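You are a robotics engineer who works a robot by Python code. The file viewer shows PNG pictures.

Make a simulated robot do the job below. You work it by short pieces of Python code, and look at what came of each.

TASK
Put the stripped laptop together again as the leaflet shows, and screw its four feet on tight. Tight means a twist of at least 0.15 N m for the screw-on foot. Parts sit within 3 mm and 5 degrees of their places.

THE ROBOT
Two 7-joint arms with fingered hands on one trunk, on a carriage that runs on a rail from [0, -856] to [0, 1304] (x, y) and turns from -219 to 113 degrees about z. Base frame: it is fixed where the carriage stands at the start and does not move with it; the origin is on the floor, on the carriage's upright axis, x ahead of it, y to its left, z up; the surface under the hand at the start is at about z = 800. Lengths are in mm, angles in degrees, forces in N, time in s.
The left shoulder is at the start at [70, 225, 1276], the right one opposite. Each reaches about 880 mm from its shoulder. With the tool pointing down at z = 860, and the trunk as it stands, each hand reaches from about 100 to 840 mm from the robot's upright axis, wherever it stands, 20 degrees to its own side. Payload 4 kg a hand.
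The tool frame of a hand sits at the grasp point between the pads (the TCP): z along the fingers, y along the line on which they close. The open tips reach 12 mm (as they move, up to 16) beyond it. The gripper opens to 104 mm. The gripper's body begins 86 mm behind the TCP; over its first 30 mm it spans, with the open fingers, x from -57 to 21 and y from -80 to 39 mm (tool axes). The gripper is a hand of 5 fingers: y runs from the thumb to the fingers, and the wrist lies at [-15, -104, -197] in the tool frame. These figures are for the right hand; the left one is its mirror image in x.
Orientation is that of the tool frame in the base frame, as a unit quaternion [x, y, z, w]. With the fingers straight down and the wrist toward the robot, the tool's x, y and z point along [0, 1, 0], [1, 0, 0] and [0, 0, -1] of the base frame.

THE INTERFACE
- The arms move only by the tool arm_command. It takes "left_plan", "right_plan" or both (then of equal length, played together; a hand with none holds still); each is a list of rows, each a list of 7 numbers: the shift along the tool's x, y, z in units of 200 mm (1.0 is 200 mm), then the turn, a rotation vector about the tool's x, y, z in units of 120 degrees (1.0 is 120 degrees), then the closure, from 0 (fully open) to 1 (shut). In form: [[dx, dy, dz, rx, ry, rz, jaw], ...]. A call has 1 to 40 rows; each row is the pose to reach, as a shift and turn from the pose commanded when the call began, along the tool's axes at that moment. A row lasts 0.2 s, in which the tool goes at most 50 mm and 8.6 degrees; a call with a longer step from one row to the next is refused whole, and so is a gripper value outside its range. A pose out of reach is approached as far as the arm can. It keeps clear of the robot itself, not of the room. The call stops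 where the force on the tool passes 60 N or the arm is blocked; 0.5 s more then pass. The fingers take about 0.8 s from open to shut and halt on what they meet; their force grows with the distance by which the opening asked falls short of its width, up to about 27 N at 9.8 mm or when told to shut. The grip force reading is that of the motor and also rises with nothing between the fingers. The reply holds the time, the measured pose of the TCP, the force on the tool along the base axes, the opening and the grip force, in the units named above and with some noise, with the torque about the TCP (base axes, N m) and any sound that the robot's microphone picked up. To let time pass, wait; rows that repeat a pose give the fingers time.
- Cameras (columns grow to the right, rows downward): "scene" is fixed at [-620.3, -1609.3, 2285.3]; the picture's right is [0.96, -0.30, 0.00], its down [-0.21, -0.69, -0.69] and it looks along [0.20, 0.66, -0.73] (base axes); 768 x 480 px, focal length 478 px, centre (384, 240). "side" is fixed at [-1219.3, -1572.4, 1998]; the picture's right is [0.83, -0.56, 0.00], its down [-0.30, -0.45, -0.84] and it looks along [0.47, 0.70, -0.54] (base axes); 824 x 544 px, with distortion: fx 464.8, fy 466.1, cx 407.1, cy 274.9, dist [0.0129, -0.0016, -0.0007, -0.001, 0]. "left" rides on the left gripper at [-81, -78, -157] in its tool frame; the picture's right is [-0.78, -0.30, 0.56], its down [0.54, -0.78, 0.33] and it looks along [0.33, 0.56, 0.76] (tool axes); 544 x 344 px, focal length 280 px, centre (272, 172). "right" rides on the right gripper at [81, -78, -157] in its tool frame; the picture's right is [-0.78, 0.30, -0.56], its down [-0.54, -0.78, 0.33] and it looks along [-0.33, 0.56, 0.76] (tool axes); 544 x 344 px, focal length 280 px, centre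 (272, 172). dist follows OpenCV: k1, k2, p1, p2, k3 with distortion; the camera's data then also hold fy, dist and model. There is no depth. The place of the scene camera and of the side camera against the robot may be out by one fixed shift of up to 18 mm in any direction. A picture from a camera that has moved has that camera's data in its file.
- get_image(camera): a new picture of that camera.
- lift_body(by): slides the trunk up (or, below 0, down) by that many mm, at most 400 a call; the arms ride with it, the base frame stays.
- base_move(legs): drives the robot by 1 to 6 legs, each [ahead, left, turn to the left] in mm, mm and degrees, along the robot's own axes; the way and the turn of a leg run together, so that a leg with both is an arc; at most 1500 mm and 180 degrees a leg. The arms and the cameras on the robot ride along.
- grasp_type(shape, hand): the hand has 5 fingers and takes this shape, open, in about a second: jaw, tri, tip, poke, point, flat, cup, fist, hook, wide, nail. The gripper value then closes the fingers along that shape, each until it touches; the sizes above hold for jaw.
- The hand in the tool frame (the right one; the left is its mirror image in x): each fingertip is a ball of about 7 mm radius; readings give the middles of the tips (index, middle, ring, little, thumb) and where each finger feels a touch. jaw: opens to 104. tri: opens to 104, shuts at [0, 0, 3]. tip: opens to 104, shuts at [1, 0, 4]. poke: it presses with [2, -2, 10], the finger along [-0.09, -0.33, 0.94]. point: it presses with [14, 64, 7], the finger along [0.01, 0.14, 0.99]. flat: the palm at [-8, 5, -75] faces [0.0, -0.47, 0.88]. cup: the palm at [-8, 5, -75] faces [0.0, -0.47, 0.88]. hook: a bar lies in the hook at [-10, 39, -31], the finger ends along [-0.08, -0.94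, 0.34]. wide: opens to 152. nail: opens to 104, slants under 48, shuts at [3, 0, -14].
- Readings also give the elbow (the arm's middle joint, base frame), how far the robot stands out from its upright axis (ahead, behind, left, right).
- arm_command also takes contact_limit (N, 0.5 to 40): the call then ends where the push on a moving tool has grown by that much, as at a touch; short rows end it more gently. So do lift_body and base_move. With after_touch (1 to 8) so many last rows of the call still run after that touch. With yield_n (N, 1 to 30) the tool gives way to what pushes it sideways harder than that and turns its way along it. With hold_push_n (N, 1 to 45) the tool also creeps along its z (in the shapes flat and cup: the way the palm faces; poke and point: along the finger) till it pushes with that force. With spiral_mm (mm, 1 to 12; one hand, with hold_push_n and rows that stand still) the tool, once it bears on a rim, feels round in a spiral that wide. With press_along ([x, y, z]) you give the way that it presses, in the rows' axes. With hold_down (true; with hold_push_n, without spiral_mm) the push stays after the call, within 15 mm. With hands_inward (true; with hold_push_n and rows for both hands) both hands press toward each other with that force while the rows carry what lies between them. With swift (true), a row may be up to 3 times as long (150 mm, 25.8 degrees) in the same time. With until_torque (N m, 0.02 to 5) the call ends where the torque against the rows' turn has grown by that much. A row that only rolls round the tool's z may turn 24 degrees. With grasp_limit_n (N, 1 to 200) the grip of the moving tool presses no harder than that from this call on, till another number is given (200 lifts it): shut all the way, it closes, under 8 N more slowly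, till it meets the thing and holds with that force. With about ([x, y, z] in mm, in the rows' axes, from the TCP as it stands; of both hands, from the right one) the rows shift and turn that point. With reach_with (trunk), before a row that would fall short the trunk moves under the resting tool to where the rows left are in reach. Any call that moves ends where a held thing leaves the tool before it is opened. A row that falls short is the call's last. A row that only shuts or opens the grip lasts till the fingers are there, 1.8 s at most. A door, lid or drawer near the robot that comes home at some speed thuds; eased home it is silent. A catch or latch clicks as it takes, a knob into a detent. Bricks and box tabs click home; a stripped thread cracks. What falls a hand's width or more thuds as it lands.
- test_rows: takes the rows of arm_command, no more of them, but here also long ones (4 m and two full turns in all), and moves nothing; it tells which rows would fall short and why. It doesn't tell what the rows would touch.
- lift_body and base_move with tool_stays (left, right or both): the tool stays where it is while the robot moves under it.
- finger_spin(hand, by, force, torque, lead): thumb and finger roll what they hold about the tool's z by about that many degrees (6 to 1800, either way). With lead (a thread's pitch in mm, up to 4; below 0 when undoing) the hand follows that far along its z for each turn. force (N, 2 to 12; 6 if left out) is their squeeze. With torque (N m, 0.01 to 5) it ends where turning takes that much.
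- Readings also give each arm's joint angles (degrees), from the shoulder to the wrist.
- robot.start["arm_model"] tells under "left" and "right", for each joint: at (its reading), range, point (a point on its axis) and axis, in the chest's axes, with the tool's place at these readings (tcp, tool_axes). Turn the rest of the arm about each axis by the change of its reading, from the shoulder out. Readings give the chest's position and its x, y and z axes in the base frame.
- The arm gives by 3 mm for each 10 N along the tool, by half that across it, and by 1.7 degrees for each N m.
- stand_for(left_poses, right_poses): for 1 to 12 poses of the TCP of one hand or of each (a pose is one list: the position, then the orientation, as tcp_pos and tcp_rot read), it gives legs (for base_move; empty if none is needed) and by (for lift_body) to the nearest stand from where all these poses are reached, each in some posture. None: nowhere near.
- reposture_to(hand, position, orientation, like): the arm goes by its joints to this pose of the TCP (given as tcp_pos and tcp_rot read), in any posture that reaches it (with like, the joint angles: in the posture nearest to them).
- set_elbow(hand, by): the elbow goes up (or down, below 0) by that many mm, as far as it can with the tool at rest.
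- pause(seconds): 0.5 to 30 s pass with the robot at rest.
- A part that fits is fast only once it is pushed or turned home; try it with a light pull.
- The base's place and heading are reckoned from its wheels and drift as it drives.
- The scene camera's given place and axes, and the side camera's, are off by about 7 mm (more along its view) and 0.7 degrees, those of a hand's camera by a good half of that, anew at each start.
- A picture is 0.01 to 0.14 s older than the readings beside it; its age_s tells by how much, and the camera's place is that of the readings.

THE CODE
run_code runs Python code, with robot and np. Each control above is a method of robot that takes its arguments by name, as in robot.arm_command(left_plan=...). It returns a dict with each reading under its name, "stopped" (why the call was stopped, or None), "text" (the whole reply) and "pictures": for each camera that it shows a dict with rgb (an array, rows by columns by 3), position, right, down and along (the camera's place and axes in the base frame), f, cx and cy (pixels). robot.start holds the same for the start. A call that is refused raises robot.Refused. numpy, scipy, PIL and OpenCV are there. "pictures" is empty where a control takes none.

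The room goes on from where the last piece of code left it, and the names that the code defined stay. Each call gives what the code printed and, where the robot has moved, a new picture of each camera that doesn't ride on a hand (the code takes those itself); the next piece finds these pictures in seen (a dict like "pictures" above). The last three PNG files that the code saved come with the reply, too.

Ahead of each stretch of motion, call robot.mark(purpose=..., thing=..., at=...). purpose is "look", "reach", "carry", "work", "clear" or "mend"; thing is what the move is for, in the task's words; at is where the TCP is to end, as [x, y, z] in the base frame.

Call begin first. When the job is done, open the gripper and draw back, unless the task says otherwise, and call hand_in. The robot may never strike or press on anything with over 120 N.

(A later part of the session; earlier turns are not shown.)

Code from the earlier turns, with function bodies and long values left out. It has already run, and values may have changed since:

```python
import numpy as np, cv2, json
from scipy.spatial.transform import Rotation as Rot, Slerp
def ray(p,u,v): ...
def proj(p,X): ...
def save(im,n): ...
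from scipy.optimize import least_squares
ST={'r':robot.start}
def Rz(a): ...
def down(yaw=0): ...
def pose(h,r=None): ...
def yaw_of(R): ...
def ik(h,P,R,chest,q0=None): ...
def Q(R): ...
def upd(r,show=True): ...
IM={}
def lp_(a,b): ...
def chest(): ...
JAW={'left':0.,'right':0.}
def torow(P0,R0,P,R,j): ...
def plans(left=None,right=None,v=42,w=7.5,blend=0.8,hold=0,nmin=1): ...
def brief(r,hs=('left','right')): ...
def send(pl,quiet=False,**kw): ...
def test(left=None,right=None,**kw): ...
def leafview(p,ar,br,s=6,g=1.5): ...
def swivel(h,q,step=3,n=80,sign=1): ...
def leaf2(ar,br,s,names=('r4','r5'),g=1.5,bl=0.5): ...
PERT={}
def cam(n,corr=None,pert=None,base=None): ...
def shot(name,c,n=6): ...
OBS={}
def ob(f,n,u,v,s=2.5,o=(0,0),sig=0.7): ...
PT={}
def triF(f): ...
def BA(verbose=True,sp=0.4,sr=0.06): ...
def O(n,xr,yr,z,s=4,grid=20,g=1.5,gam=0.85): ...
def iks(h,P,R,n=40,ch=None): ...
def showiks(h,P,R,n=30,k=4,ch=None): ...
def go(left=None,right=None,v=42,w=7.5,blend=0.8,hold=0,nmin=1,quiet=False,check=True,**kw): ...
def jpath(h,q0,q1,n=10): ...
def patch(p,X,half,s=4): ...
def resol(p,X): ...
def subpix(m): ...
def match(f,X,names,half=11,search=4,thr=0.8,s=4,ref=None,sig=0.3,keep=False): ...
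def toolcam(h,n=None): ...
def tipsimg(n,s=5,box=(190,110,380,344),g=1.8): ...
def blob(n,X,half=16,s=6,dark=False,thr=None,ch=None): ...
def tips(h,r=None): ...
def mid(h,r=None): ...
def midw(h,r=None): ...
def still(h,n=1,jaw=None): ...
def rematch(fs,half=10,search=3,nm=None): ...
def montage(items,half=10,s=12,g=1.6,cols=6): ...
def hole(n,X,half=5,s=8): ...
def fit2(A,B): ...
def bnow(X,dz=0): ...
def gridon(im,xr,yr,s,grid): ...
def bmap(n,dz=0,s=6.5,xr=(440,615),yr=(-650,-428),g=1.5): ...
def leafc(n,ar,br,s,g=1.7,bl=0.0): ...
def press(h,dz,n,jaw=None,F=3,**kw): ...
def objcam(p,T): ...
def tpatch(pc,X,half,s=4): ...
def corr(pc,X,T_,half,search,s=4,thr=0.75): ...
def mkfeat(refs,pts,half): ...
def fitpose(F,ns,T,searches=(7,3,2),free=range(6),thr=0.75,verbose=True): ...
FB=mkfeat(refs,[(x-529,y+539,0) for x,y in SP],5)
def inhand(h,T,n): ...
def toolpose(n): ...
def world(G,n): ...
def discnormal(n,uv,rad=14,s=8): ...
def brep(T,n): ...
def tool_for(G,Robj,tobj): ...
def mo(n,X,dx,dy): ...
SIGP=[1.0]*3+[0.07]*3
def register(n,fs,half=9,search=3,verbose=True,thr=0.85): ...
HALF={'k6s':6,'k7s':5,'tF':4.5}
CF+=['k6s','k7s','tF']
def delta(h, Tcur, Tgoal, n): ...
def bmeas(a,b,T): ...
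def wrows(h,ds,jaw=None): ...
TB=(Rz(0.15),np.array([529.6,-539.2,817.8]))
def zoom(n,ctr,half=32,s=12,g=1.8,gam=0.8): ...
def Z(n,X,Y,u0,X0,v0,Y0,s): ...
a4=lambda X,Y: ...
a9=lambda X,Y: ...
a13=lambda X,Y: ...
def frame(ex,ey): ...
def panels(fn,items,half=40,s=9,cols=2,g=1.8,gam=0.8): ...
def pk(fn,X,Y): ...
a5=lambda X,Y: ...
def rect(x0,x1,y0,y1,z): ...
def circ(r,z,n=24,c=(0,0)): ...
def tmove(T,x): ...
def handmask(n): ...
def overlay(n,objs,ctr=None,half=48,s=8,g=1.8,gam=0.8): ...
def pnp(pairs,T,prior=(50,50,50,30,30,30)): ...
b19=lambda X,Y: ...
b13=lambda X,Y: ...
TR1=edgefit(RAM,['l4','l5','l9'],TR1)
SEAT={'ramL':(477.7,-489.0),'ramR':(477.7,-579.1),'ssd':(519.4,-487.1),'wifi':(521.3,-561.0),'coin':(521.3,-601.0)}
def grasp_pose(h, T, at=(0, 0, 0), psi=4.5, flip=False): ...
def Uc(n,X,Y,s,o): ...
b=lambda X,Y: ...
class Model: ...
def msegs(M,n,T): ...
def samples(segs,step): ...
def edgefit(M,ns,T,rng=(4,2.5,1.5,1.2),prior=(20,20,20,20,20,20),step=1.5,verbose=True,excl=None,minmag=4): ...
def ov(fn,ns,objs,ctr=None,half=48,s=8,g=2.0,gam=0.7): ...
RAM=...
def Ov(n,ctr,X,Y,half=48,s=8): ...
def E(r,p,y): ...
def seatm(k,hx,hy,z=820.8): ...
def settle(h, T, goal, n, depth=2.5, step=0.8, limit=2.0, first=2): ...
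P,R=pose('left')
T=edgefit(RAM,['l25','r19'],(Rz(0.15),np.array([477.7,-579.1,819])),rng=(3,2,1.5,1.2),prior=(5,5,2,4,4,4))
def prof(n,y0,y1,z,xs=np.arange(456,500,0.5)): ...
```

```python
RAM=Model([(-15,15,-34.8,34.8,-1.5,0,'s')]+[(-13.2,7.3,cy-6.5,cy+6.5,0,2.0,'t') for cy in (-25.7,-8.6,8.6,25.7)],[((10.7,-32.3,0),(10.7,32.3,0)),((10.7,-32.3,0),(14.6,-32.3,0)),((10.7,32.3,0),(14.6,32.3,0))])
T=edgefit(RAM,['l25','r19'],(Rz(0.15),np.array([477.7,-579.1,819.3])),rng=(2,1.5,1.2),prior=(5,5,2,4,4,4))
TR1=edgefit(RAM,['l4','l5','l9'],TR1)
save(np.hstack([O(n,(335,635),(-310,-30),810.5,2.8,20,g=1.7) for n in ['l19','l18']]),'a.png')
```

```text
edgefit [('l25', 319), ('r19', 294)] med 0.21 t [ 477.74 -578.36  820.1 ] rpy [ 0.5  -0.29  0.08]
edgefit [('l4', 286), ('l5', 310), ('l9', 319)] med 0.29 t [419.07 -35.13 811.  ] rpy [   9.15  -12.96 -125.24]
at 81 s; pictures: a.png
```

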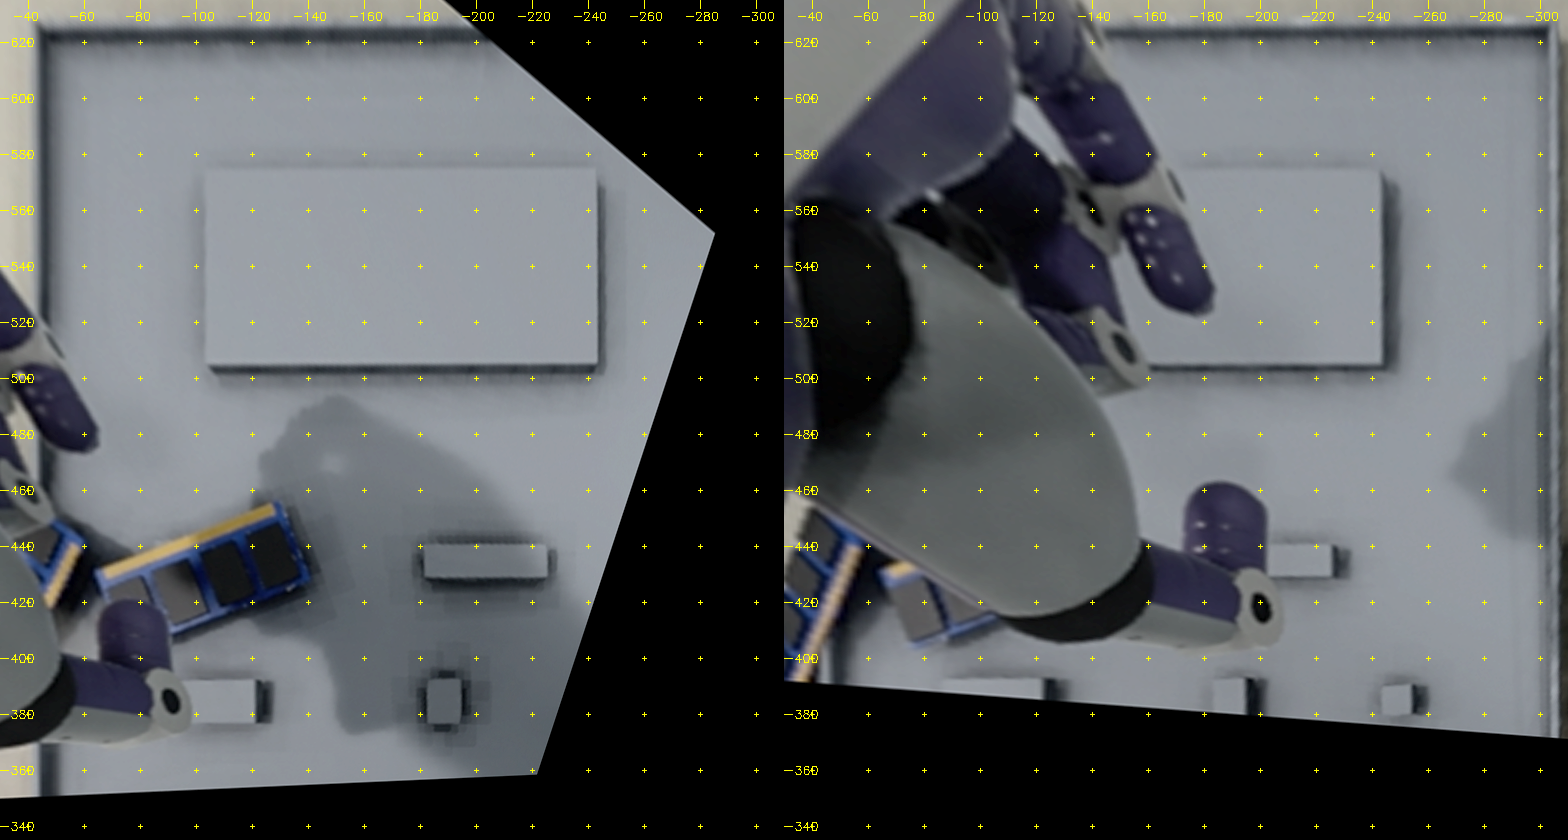

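```python
RAM.boxes[0]=(-15,15,-34.8,34.8,-2.0,0,'s')
P,R=grasp_pose('left',TR1,(0,1.0,-2.3),psi=3); print(P,yaw_of(R))
robot.mark(purpose='reach',thing='RAM stick',at=P.tolist())
Ph=P-R[:,2]*16
r=go([([450,-300,885],down(-62)),(P-R[:,2]*55,R,0.61),(Ph,R,0.61,20)])
shot('l26','left')
I3=(np.eye(3),np.zeros(3))
STANDS=Model([(377.3,393,-122,-86.5,803,810.5,'t'),(427,443,-122,-86.5,803,810.5,'t'),(377,393,-194.5,-183,803,810.5,'t'),(429,441,-225.5,-181.5,803,810.5,'t'),(505,575,-243.5,-103.5,806,810.5,'t')])
ov('a',['l26'],[(RAM,TR1),(STANDS,I3)],(330,172),half=170,s=4)
```

```text
[421.36 -40.12 802.96] -122.1952685757407
Traceback (most recent call last):
  File "code67", line 6, in <module>
    r=go([([450,-300,885],down(-62)),(P-R[:,2]*55,R,0.61),(Ph,R,0.61,20)])
  File "code18", line 7, in go
    if 'every row is in reach' not in t: raise RuntimeError('NOT MOVED: '+t)
                                         ^^^^^^^^^^^^^^^^^^^^^^^^^^^^^^^^^^^
RuntimeError: NOT MOVED: left hand would fall short: row 8, 9, 10, 11, 12, 13, 14, 15, 16, 17, 18, 19, 20 (row 8: joint 3, 7 at its end (1 is at the shoulder); short by 12.0 mm and 3.0 degrees; another posture of the arm reaches the last pose; with reach_with the robot looks for a place from which the rows are in reach)
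left fingertips at the last pose, as now bent (base frame): [[406.0, -53.0, 840.0], [430.0, -25.0, 866.0], [446.0, -27.0, 876.0], [456.0, -30.0, 884.0], [435.0, -8.0, 828.0]]
at 81 s; pictures: scene, side
```

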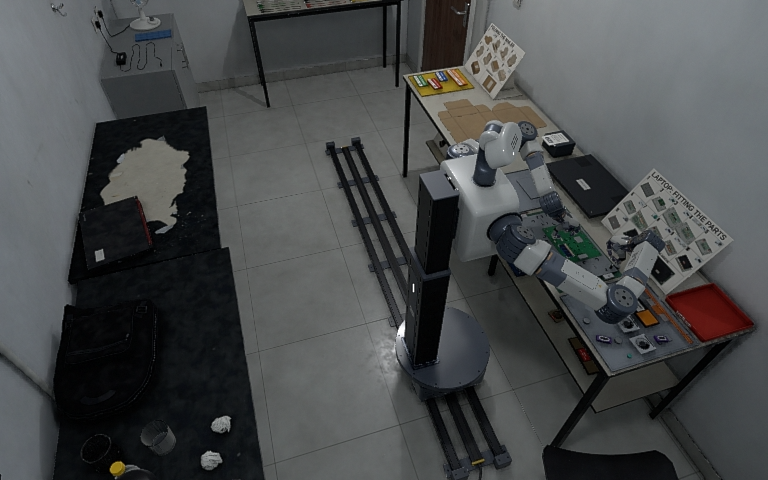

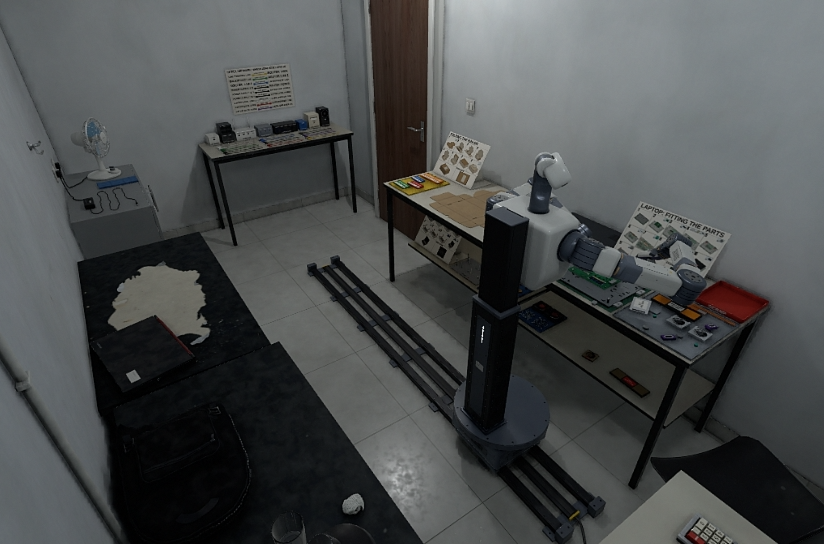

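```python
Pa=np.array([465,-440,915.]); qa,e=ik('left',Pa,down(-30),chest(),ST['r']['left_joint angles']); print(qa,e)
Pb=P-R[:,2]*90
o=showiks('left',Pb,R,k=10,n=40)
qb,e=ik('left',Pb,R,chest(),[80,69,-110,65,128,-87,-134]); print(qb,e)
jpath('left',qa,qb)
for tgt,yw in (([408,-320,800],-90),([603,-388,807],-37),([521,-561,812],90),([521,-561,812],-90),([478,-489,812],3)):
    o=[a for a in iks('left',tgt,down(yw),25) if a[1][5]<0]; print(tgt,yw,[(round(m),np.round(q).astype(int).tolist()) for m,q in o[:2]])
```

```text
[  97.94   47.81 -112.21  128.44 -131.1    53.9  -113.5 ] 0.00028849725597985724
left [421.17 -15.59 889.55] yaw -122 29 solutions
   margin 9 [  89.   68. -117.   51.  -37.  106.   34.] elbow [ 212.   -5. 1166.]
   margin 8 [  86.   69. -111.   51.  -39.  107.   35.] elbow [ 209.   -4. 1161.]
   margin 7 [  83.   69. -106.   51.  -41.  108.   36.] elbow [ 207.   -4. 1156.]
   margin 6 [ 79.  70. -99.  51. -44. 109.  37.] elbow [ 205.   -3. 1149.]
   margin 4 [ 69.  70. -82.  51. -50. 111.  40.] elbow [ 200.   -3. 1131.]
   margin 0 [  95.   26.  126.   52. -122. -115.  167.] elbow [ 369. -150. 1189.]
   margin 0 [  58.   68.  -62.   51.  122. -115. -137.] elbow [ 196.   -5. 1109.]
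   margin 0 [  95.   26.  126.   52. -122. -115.  167.] elbow [ 369. -150. 1189.]
   margin 0 [  58.   68.  -62.   51.  122. -115. -137.] elbow [ 196.   -5. 1109.]
   margin 0 [ 58.  68. -62.  51. -58. 115.  43.] elbow [ 196.   -5. 1109.]
[  83.04   69.36 -105.33   51.48  138.68 -107.66 -143.92] 0.0001793738460518061
[  98.   48. -112.  128. -131.   54. -114.] [ 465. -440.  915.] z-axis [ 0.  0. -1.] elbow [ 311.  -75. 1203.]
[  96.   50. -112.  121. -104.   38. -117.] [ 450. -474.  920.] z-axis [-0.3 -0.4 -0.9] elbow [ 303.  -66. 1196.]
[  95.   52. -111.  113.  -77.   22. -120.] [ 492. -498.  969.] z-axis [-0.3 -0.8 -0.6] elbow [ 294.  -58. 1189.]
[  93.   54. -110.  105.  -50.    5. -123.] [ 588. -468. 1027.] z-axis [-0.  -1.  -0.2] elbow [ 284.  -50. 1183.]
[  92.   56. -109.   98.  -23.  -11. -126.] [ 695. -362. 1057.] z-axis [ 0.5 -0.9  0.1] elbow [ 275.  -42. 1177.]
[  90.   59. -109.   90.    4.  -27. -129.] [ 754. -200. 1038.] z-axis [ 0.9 -0.5  0.2] elbow [ 264.  -35. 1172.]
[  89.   61. -108.   82.   31.  -43. -132.] [733. -41. 976.] z-axis [ 1.   0.1 -0. ] elbow [ 253.  -27. 1167.]
[  88.   63. -107.   75.   58.  -59. -135.] [645.  60. 900.] z-axis [ 0.8  0.5 -0.4] elbow [ 242.  -21. 1163.]
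[  86.   65. -107.   67.   85.  -75. -138.] [537.  77. 846.] z-axis [ 0.4  0.5 -0.7] elbow [ 231.  -15. 1160.]
[  85.   67. -106.   59.  112.  -92. -141.] [457.  35. 841.] z-axis [ 0.1  0.2 -1. ] elbow [ 219.   -9. 1157.]
[  83.   69. -105.   51.  139. -108. -144.] [421. -16. 890.] z-axis [ 0.  -0.3 -1. ] elbow [ 207.   -3. 1155.]
[408, -320, 800] -90 [(33, [44, 66, -67, 111, 98, -55, -59]), (33, [35, 63, -55, 111, 95, -60, -59])]
[603, -388, 807] -37 [(52, [62, 44, -80, 92, 61, -45, 15]), (52, [62, 44, -80, 92, 61, -45, 15])]
[521, -561, 812] 90 [(8, [81, -9, -110, 63, 80, -105, 164]), (3, [98, -20, -140, 63, 113, -84, 161])]
[521, -561, 812] -90 [(48, [68, 25, -86, 85, 93, -51, -39]), (46, [58, 23, -72, 85, 83, -61, -39])]
[478, -489, 812] 3 [(26, [59, 30, -88, 116, 23, -89, 89]), (26, [58, 30, -86, 116, 22, -89, 88])]
at 81 s; pictures: none, as the robot has not moved
```

```python
go([([450,-340,975],down(0))],quiet=True)
Pb=P-R[:,2]*60+[0,-25,105]; qb,e=ik('left',Pb,down(-110),chest(),[80,69,-110,65,128,-87,-134]); print(Pb,qb,e)
r=upd(robot.reposture_to(hand='left',position=Pb.tolist(),orientation=Q(down(-110)),like=qb.tolist()),False); brief(r,['left'])
shot('l26a','left',4)
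r=go([(P-R[:,2]*55,R,0.61),(Ph,R,0.61,20)])
shot('l26','left')
I3=(np.eye(3),np.zeros(3))
STANDS=Model([(377.3,393,-122,-86.5,803,810.5,'t'),(427,443,-122,-86.5,803,810.5,'t'),(377,393,-194.5,-183,803,810.5,'t'),(429,441,-225.5,-181.5,803,810.5,'t'),(505,575,-243.5,-103.5,806,810.5,'t')])
ov('a',['l26'],[(RAM,TR1),(STANDS,I3)],(330,172),half=170,s=4)
```

```text
[421.23 -48.77 965.68] [  96.86   79.42 -100.79   78.05  126.67  -99.73 -109.66] 0.00012895933628550963
t=89.7 stopped=None
 left [420.9 -49.2 965.6] yaw -109.9 tilt 0.4 F [-0.4, 0.1, -1.2] T [-0.02, -0.02, 0.01] gap 40.4 grip 0.0 q [95, 79, -99, 78, 126, -100, -110]
  | right_touch: [[-0.7, 9.1, -7.1], -, -, -, [0.4, -10.9, -7.2]]
t=91.6 stopped=None
 left [421.4 -34.9 818.8] yaw -122.4 tilt 15.6 F [-0.4, -0.3, 0.7] T [0.0, 0.01, 0.01] gap 40.4 grip 0.1 q [76, 64, -109, 49, 143, -100, -149]
  | right_touch: [[-0.7, 8.7, -6.7], -, -, -, [0.1, -10.5, -6.4]]
  | left joints allow a turn about the tool's z of: [30.0, -110.0]
at 92 s; pictures: scene, side, a.png
```

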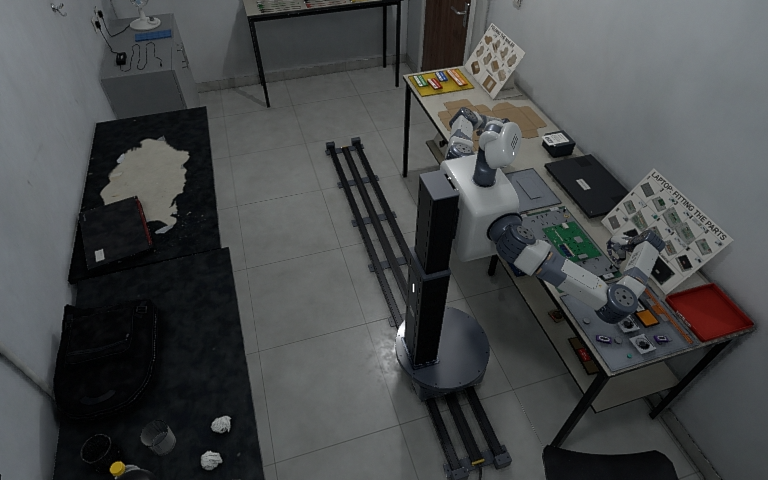

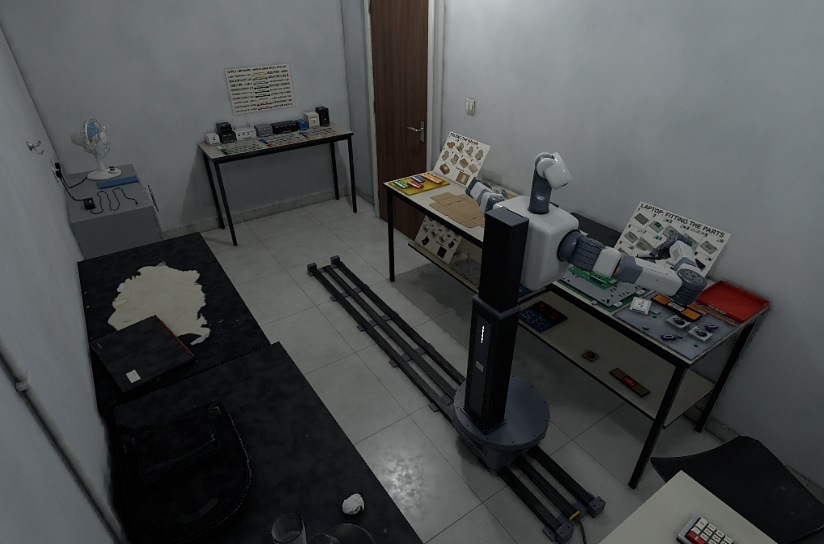

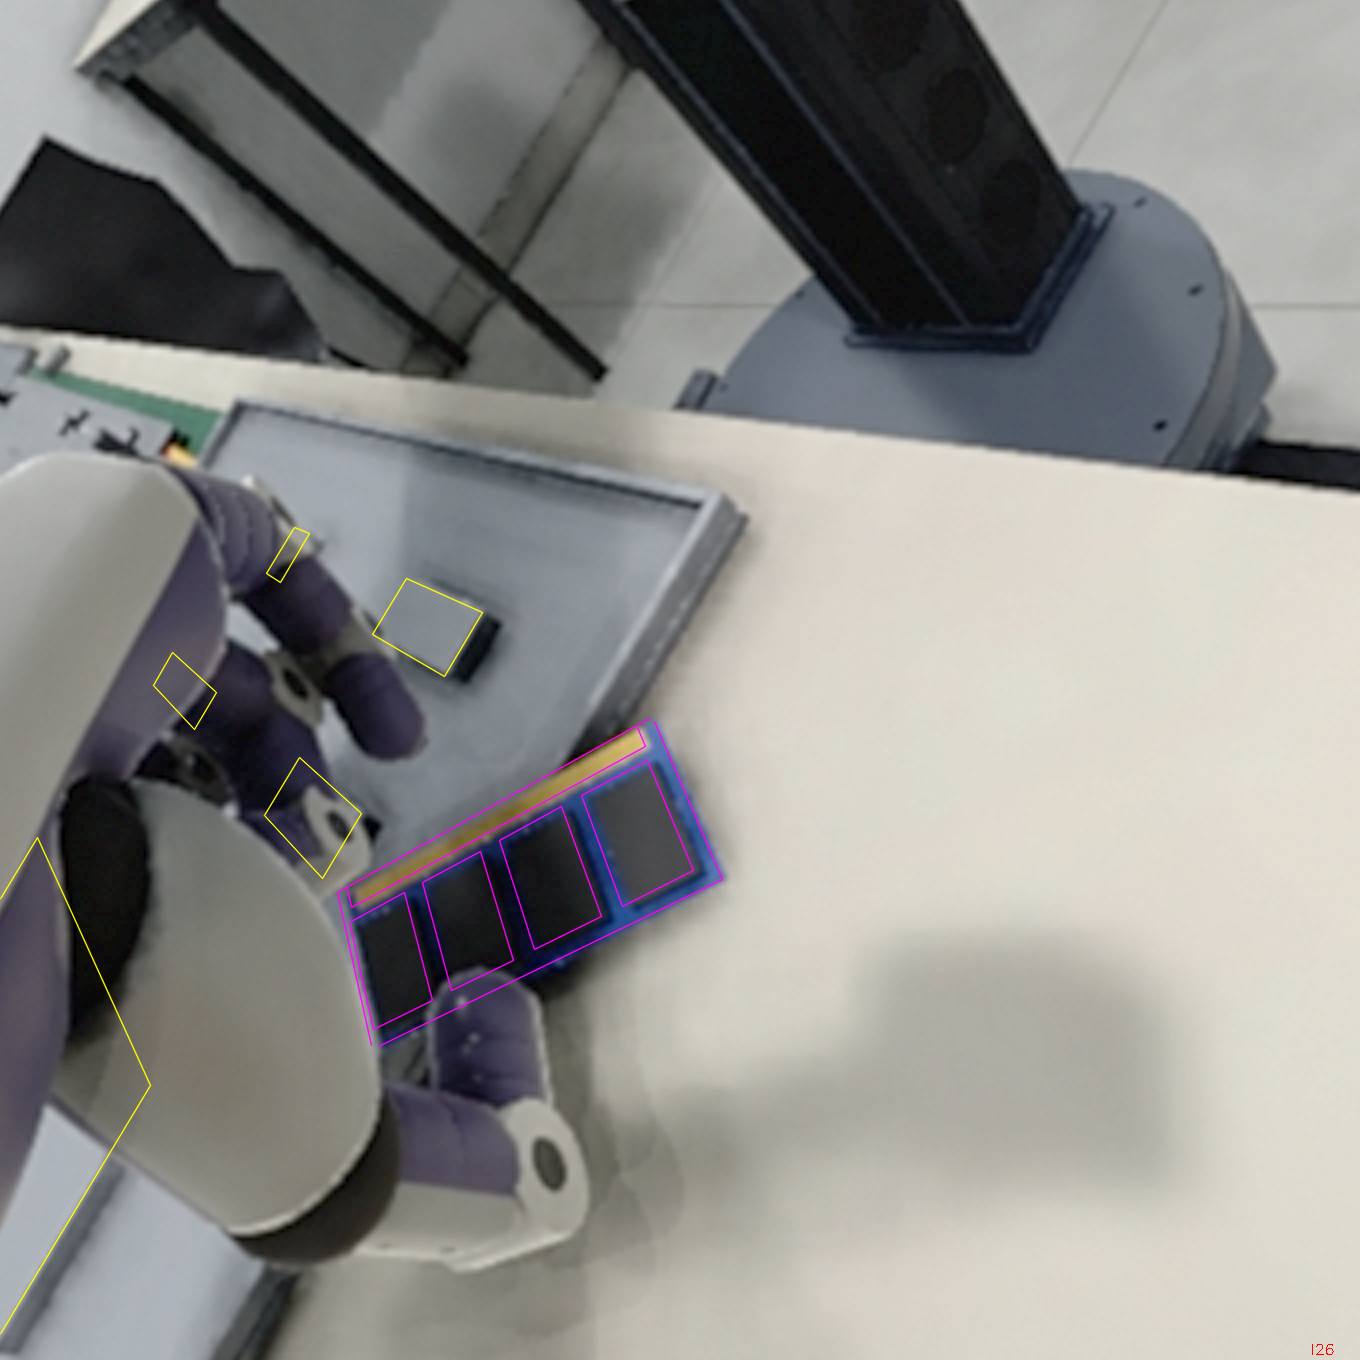

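```python
Ta=edgefit(RAM,['l4','l5','l9','l26a','l26'],TR1,rng=(2.5,1.5,1.2))
Tb=edgefit(RAM,['l26a','l26'],Ta,rng=(2.5,1.5,1.2),prior=(2,2,1,1,1,1))
Tc=edgefit(RAM,['l26'],Ta,rng=(2.5,1.5,1.2),prior=(1,1,0.5,0.5,0.5,1))
Pc,Rc=toolpose('l26'); print(Pc,pose('left')[0])
```

```text
edgefit [('l4', 278), ('l5', 305), ('l9', 319), ('l26a', 313), ('l26', 227)] med 0.35 t [419.35 -34.57 810.01] rpy [   8.65  -13.62 -124.96]
edgefit [('l26a', 319), ('l26', 184)] med 0.24 t [420.3  -34.95 810.32] rpy [   8.55  -13.8  -124.9 ]
edgefit [('l26', 231)] med 0.23 t [419.08 -34.6  809.8 ] rpy [   8.84  -13.51 -124.62]
[420.74 -34.3  819.42] [421.4 -34.9 818.8]
at 92 s; pictures: none, as the robot has not moved
```

```python
def rel(h,n,P,R):
    # a pose worked out in a picture's terms, as a target for go()
    Pc,Rc=toolpose(n); P0,R0=pose(h); return P0+(P-Pc),R@Rc.T@R0
TR1=(E(8.7,-13.6,-124.8),np.array([419.4,-34.7,810.1]))
P,R=grasp_pose('left',TR1,(0,0.5,-2.2),psi=3); Pg,Rg=rel('left','l26',P,R)
robot.mark(purpose='reach',thing='RAM stick',at=P.tolist())
go([(Pg,Rg)],v=6,blend=0.5,quiet=True)
r=send(still('left',4,1.0),grasp_limit_n=6); print(r['left_fingertips'])
shot('l27','left',3); ov('a',['l27'],[(RAM,TR1)],(290,225),half=80,s=6)
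```

```text
t=94.8 stopped=None
 left [422.5 -40.  803.1] yaw -121.9 tilt 16.0 F [1.0, 0.1, 2.5] T [0.02, -0.03, 0.02] gap 23.7 grip 5.6 q [73, 63, -109, 47, 144, -99, -150]
  | left_mean force: [0.33, 0.49, 0.92]
  | left_touch: [[-2.6, 13.7, -11.1], -, -, -, [-3.6, -15.9, -11.1]]
  | right_mean force: [-0.09, -0.02, 0.09]
  | right_touch: [[0.1, 9.4, -6.0], -, -, -, [0.2, -10.6, -6.7]]
  | left joints allow a turn about the tool's z of: [30.0, -110.0]
[[-3.3, 18.9, -14.1], [8.2, -3.0, -56.2], [25.4, -5.8, -63.4], [35.6, -8.0, -69.2], [-2.3, -21.0, -14.8]]
at 95 s; pictures: scene, side, a.png
```

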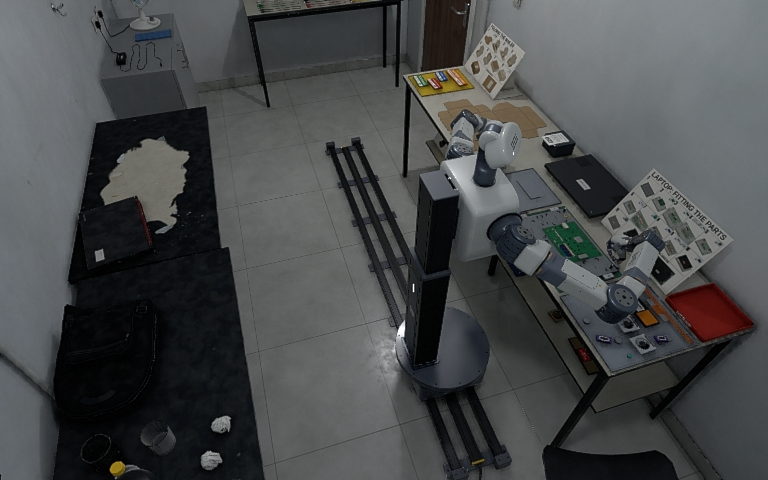

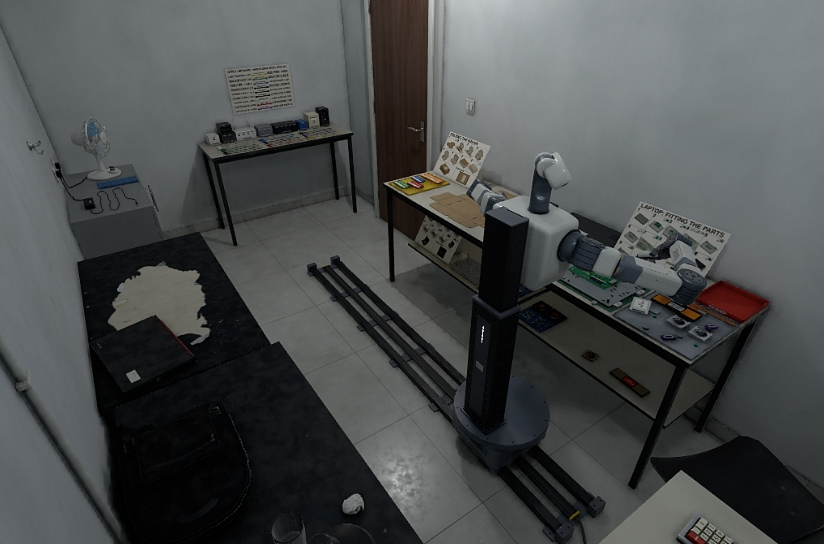

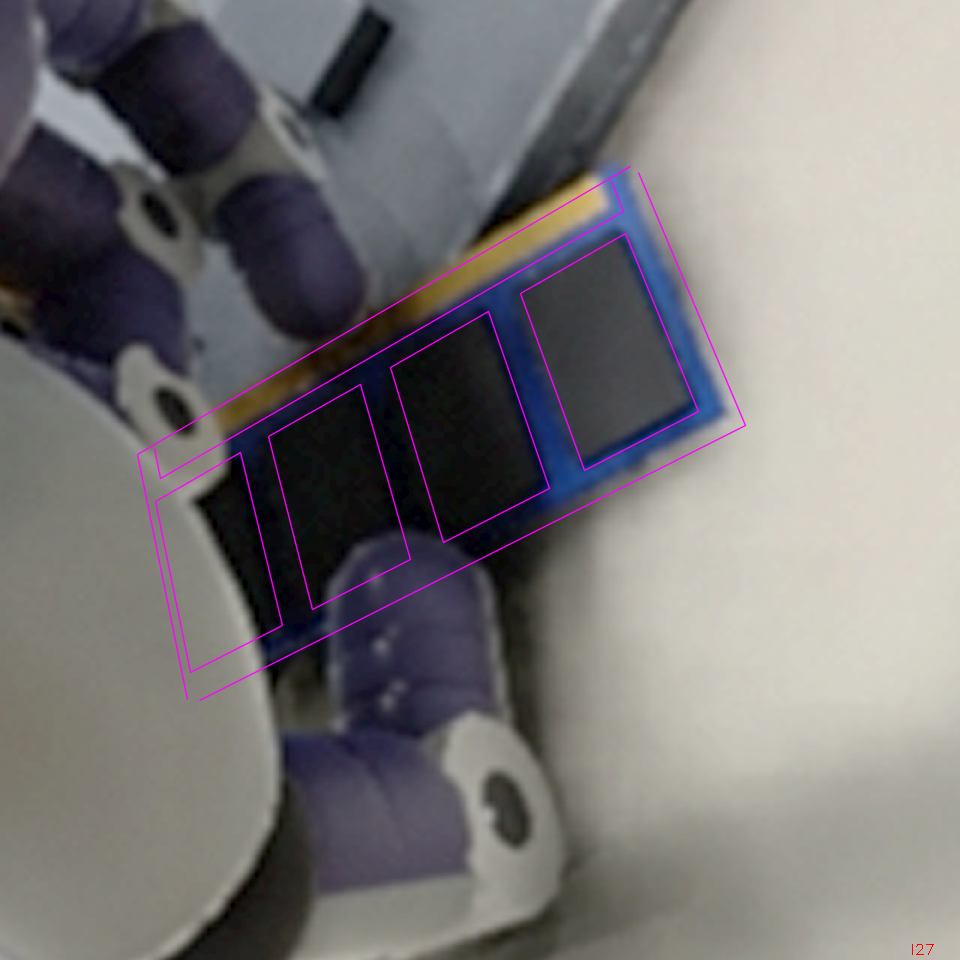

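```python
T=edgefit(RAM,['l27'],(TR1[0],TR1[1]+TR1[0][:,2]*2),rng=(3,2,1.2),prior=(2,2,0.3,2,2,2)); G=inhand('left',T,'l27'); print(G[1])
P0,R0=pose('left')
Pt,Rt=tool_for(G,E(0,-5,0.15),np.r_[SEAT['ramL'],829])
robot.mark(purpose='carry',thing='RAM stick',at=Pt.tolist())
Rm=Slerp([0,1],Rot.from_matrix([R0,Rt]))([0.08,0.94]).as_matrix()
r=go([(P0+[0,0,16],R0,None,8),(P0+[3,-15,58],Rm[0],None,25),(Pt+[-3,30,42],Rm[1]),(Pt,Rt,None,18)],v=38)
def stereo(a,b,M,T,rng=(5,4,2.5,1.5,1.2),prior=(5,5,2,4,4,4),cf=None):
    shot(a,'left',5); shot(b,'right',5); register(b,cf or CF,verbose=False); register(a,cf or CF,thr=0.8)
    if callable(T): T=T()
    return edgefit(M,[a,b],T,rng=rng,prior=prior)
T=stereo('l28','r20',RAM,lambda:world(G,'l28'))
ov('a',['l28','r20'],[(RAM,T),seatm('ramL',15.75,35.6)],T[1]+[0,-10,0])
```

```text
edgefit [('l27', 152)] med 0.24 t [419.87 -34.21 811.9 ] rpy [   9.75  -12.9  -122.62]
[-4.09 -1.76 -9.94]
t=100.0 stopped=None
 left [ 481.3 -486.   819.3] yaw 1.2 tilt 6.5 F [0.3, -0.2, 0.1] T [-0.03, -0.03, 0.0] gap 22.6 grip 5.9 q [63, 32, -94, 119, 17, -86, 94]
  | left_touch: [[1.0, 13.9, -8.1], -, -, -, [0.4, -15.7, -8.4]]
  | right_touch: [[0.4, 9.4, -7.1], -, -, -, [0.7, -11.3, -6.9]]
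  | left joints allow a turn about the tool's z of: [70.0, -80.0]
l28 no marks
edgefit [('l28', 190), ('r20', 225)] med 0.28 t [ 480.29 -488.67  826.08] rpy [ 7.4  -3.08 -0.87]
at 100 s; pictures: scene, side, a.png
```

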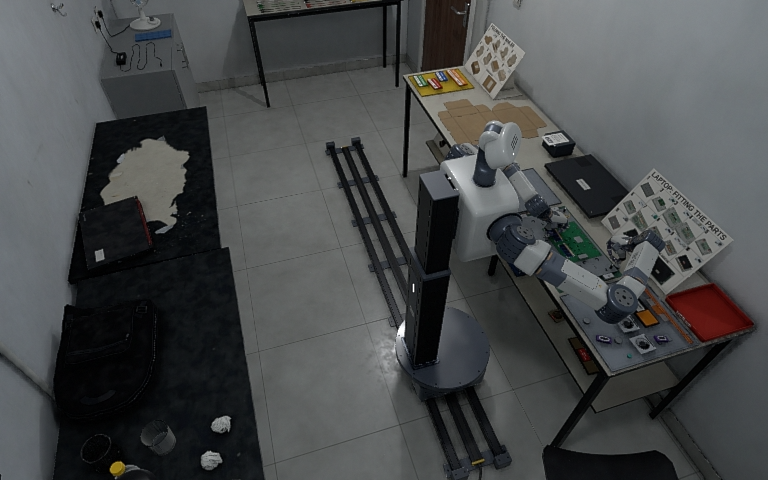

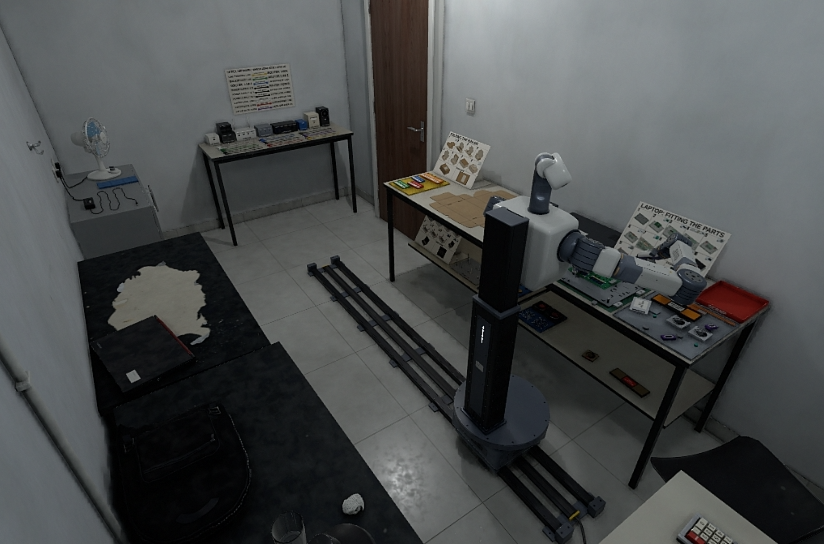

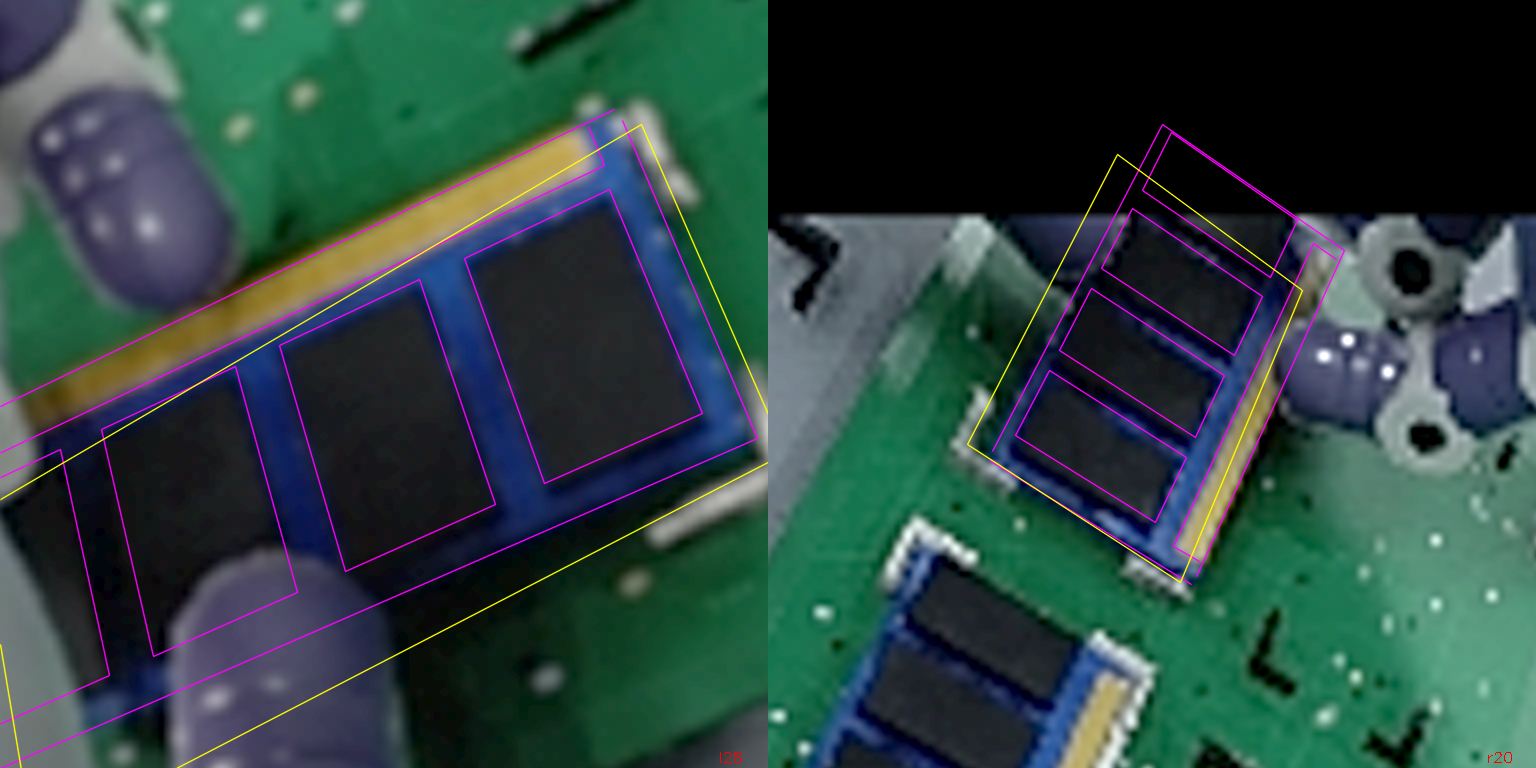

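```python
TBX=fitpose(FB,['r15','l17','r19','l25'],TB,(2,2))
refs2=[objcam(cam(n),TBX) for n in ['l17']]
FB+=mkfeat(refs2,[(x-529.6,y+539.2,0) for x,y in [(462,-471),(455.5,-501),(459,-510),(499,-492),(497,-474),(536,-483),(533,-467),(528,-493),(525,-481),(517,-492),(515,-469),(514,-457),(471,-528),(476,-541),(499,-521),(540,-503)]],5)
def register(n,fs,half=9,search=3,verbose=True,thr=0.85,board=True):
    obs=[]; PERT.pop(n,None); c=cam(n)
    for f in fs:
        X=PT[f]; hf=HALF.get(f,half)
        if resol(c,X)<0.35 or patch(c,X,hf)[1]<0.99: continue
        best=max(((resol(cam(m),X)*(0.3+max(0,(ray(cam(m),*proj(cam(m),X))@ray(c,*proj(c,X))))**8),m) for m in OBS[f] if m!=n and patch(cam(m),X,hf)[1]>0.99),default=None)
        if best is None: continue
        T_=cv2.GaussianBlur(patch(cam(best[1]),X,hf)[0],(0,0),2.4); A=cv2.GaussianBlur(patch(c,X,hf+search)[0],(0,0),2.4)
        z=subpix(cv2.matchTemplate(A,T_-T_.mean((0,1)),cv2.TM_CCOEFF_NORMED))
        if z is not None and z[2]>thr: obs.append((f,X,proj(c,X+[search-z[0]/4,search-z[1]/4,0])))
    if board:
        pc=objcam(c,TBX)
        for X,T_,hf in FB[6:]:
            if resol(pc,X)<0.45: continue
            uv=corr(pc,X,T_,hf,search,thr=0.8)
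            if uv is not None: obs.append(('b',TBX[0]@X+TBX[1],uv))
    if not obs: print(n,'no marks'); return
    X=np.array([o[1] for o in obs]); UV=np.array([o[2] for o in obs])
    def res(x): return np.r_[((proj(cam(n,pert=x),X)-UV)/0.35).ravel(),x/SIGP]
    s=least_squares(res,np.zeros(6),loss='soft_l1'); s=least_squares(res,s.x,loss='cauchy',f_scale=1.5); PERT[n]=s.x
    e=np.linalg.norm(s.fun[:-6].reshape(-1,2),axis=1)*.35
    if verbose: print('reg',n,'shift',cam(n)['position']-cam(n,pert=np.zeros(6))['position'],'n',len(obs),'inl',(e<0.7).sum(),'med %.2f'%np.median(e))
register('l28',CF,thr=0.8); register('r20',CF)
T=edgefit(RAM,['l28','r20'],T,rng=(2.5,1.5,1.2),prior=(5,5,2,4,4,4))
print(inhand('left',T,'l28')[1])
```

```text
fit [('r15', 30), ('l17', 22), ('r19', 25), ('l25', 14)] inl 77 med err 0.37 t [ 529.61 -539.13  817.84] rpy [-0.28  0.    0.16]
reg l28 shift [-0.73 -1.17  0.85] n 22 inl 21 med 0.29
reg r20 shift [-0.8   1.   -0.79] n 36 inl 36 med 0.16
edgefit [('l28', 193), ('r20', 231)] med 0.23 t [ 480.43 -489.02  824.92] rpy [ 6.92 -4.7  -1.15]
[-3.   -0.29 -3.6 ]
at 100 s; pictures: none, as the robot has not moved
```

```python
register('r20',CF,board=False)
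Pc,Rc=toolpose('l28'); print(Pc)
G2=(Rc.T@T[0],np.array([-4.5,-1.0,-7.9])); T2_=world(G2,'l28')
T2_=edgefit(RAM,['l28'],T2_,rng=(3,2.5,1.5,1.2),prior=(5,5,0.1,3,3,4)); print(inhand('left',T2_,'l28')[1])
T3_=edgefit(RAM,['l28','r20'],T2_,rng=(2,1.5,1.2),prior=(5,5,2,3,3,4)); print(inhand('left',T3_,'l28')[1])
ov('a',['l28','r20'],[(RAM,T2_)],T[1]+[0,-12,0],g=2.5)
```

```text
reg r20 shift [-0.78  1.   -0.76] n 14 inl 14 med 0.13
[ 481.06 -486.13  821.28]
edgefit [('l28', 186)] med 0.21 t [ 477.65 -490.58  829.15] rpy [ 7.5  -3.04 -0.42]
[-4.63 -2.63 -8.06]
edgefit [('l28', 188), ('r20', 209)] med 0.27 t [ 480.04 -489.12  825.69] rpy [ 8.43 -3.98 -0.26]
[-3.11 -0.6  -4.4 ]
at 100 s; pictures: a.png
```

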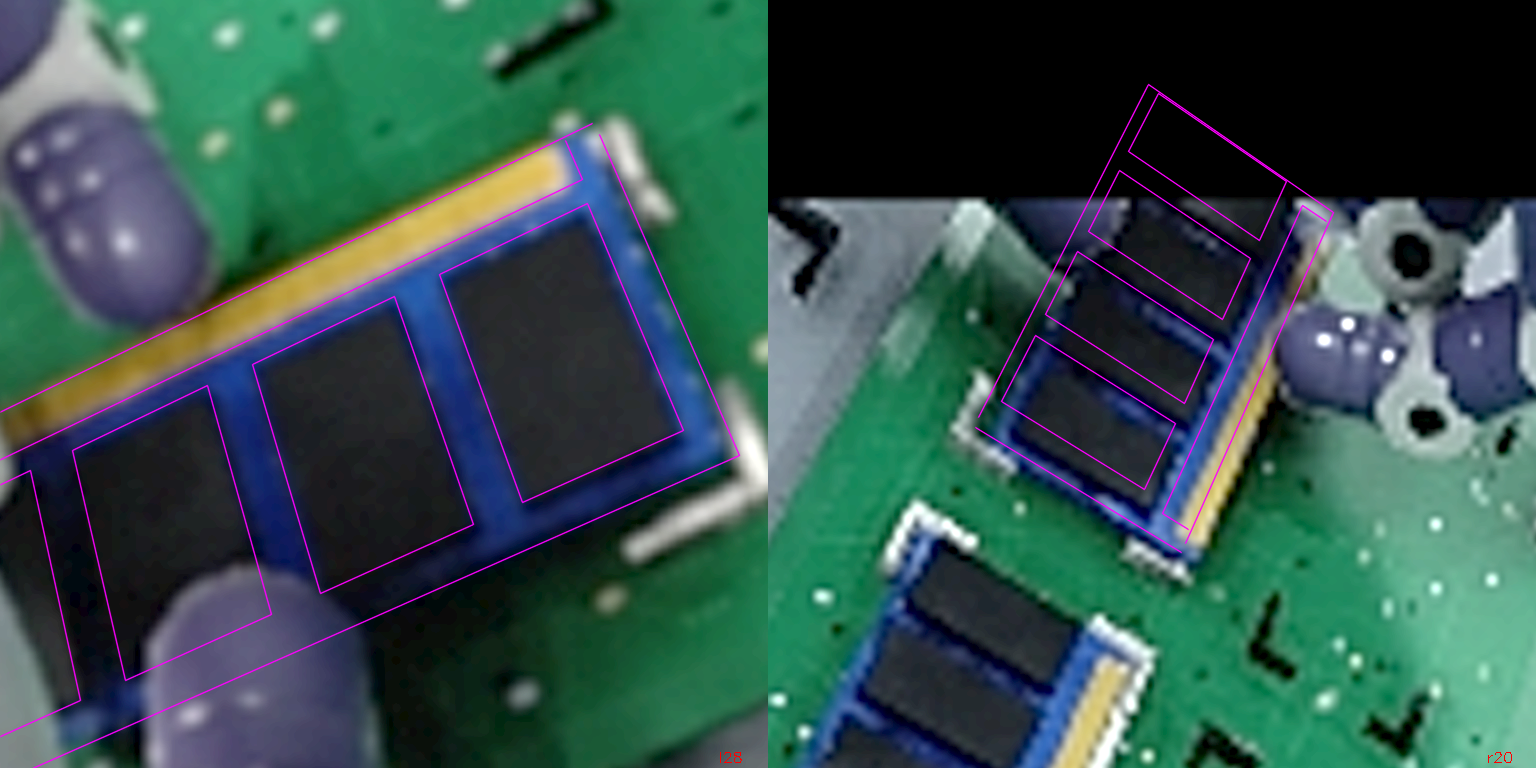

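```python
T=(E(7.5,-4,-0.6),np.array([480.0,-489.2,826.0]))
goal=(E(1.0,-4.5,0.15),np.array([477.5,-489.0,825.6]))
Pn,Rn=delta('left',T,goal,'l28')
robot.mark(purpose='carry',thing='RAM stick',at=Pn.tolist())
r=go([(Pn,Rn)],v=5,w=3.5,blend=0.5)
T=stereo('l29','r21',RAM,goal,rng=(4,2.5,1.5,1.2)); print(inhand('left',T,'l29')[1],toolpose('l29')[0])
ov('a',['l29','r21'],[(RAM,T),seatm('ramL',15.75,35.6)],T[1]+[0,-14,0],g=2.3)
```

```text
t=101.1 stopped=None
 left [ 481.5 -485.4  818.5] yaw 2.6 tilt 10.4 F [-0.4, 0.1, 0.2] T [0.01, 0.02, 0.0] gap 22.6 grip 5.7 q [60, 36, -92, 121, 15, -80, 97]
  | left_touch: [[0.7, 13.9, -6.3], -, -, -, [1.5, -16.2, -8.4]]
  | right_touch: [[-0.4, 9.2, -6.8], -, -, -, [-0.2, -11.2, -6.7]]
  | left joints allow a turn about the tool's z of: [360.0, -80.0]
reg l29 shift [-0.05 -0.61  2.  ] n 27 inl 22 med 0.38
edgefit [('l29', 196), ('r21', 245)] med 0.24 t [ 478.74 -488.43  823.45] rpy [ 4.86 -7.65  0.32]
[-2.64 -0.36 -3.07] [ 479.38 -486.23  820.09]
at 101 s; pictures: scene, side, a.png
```

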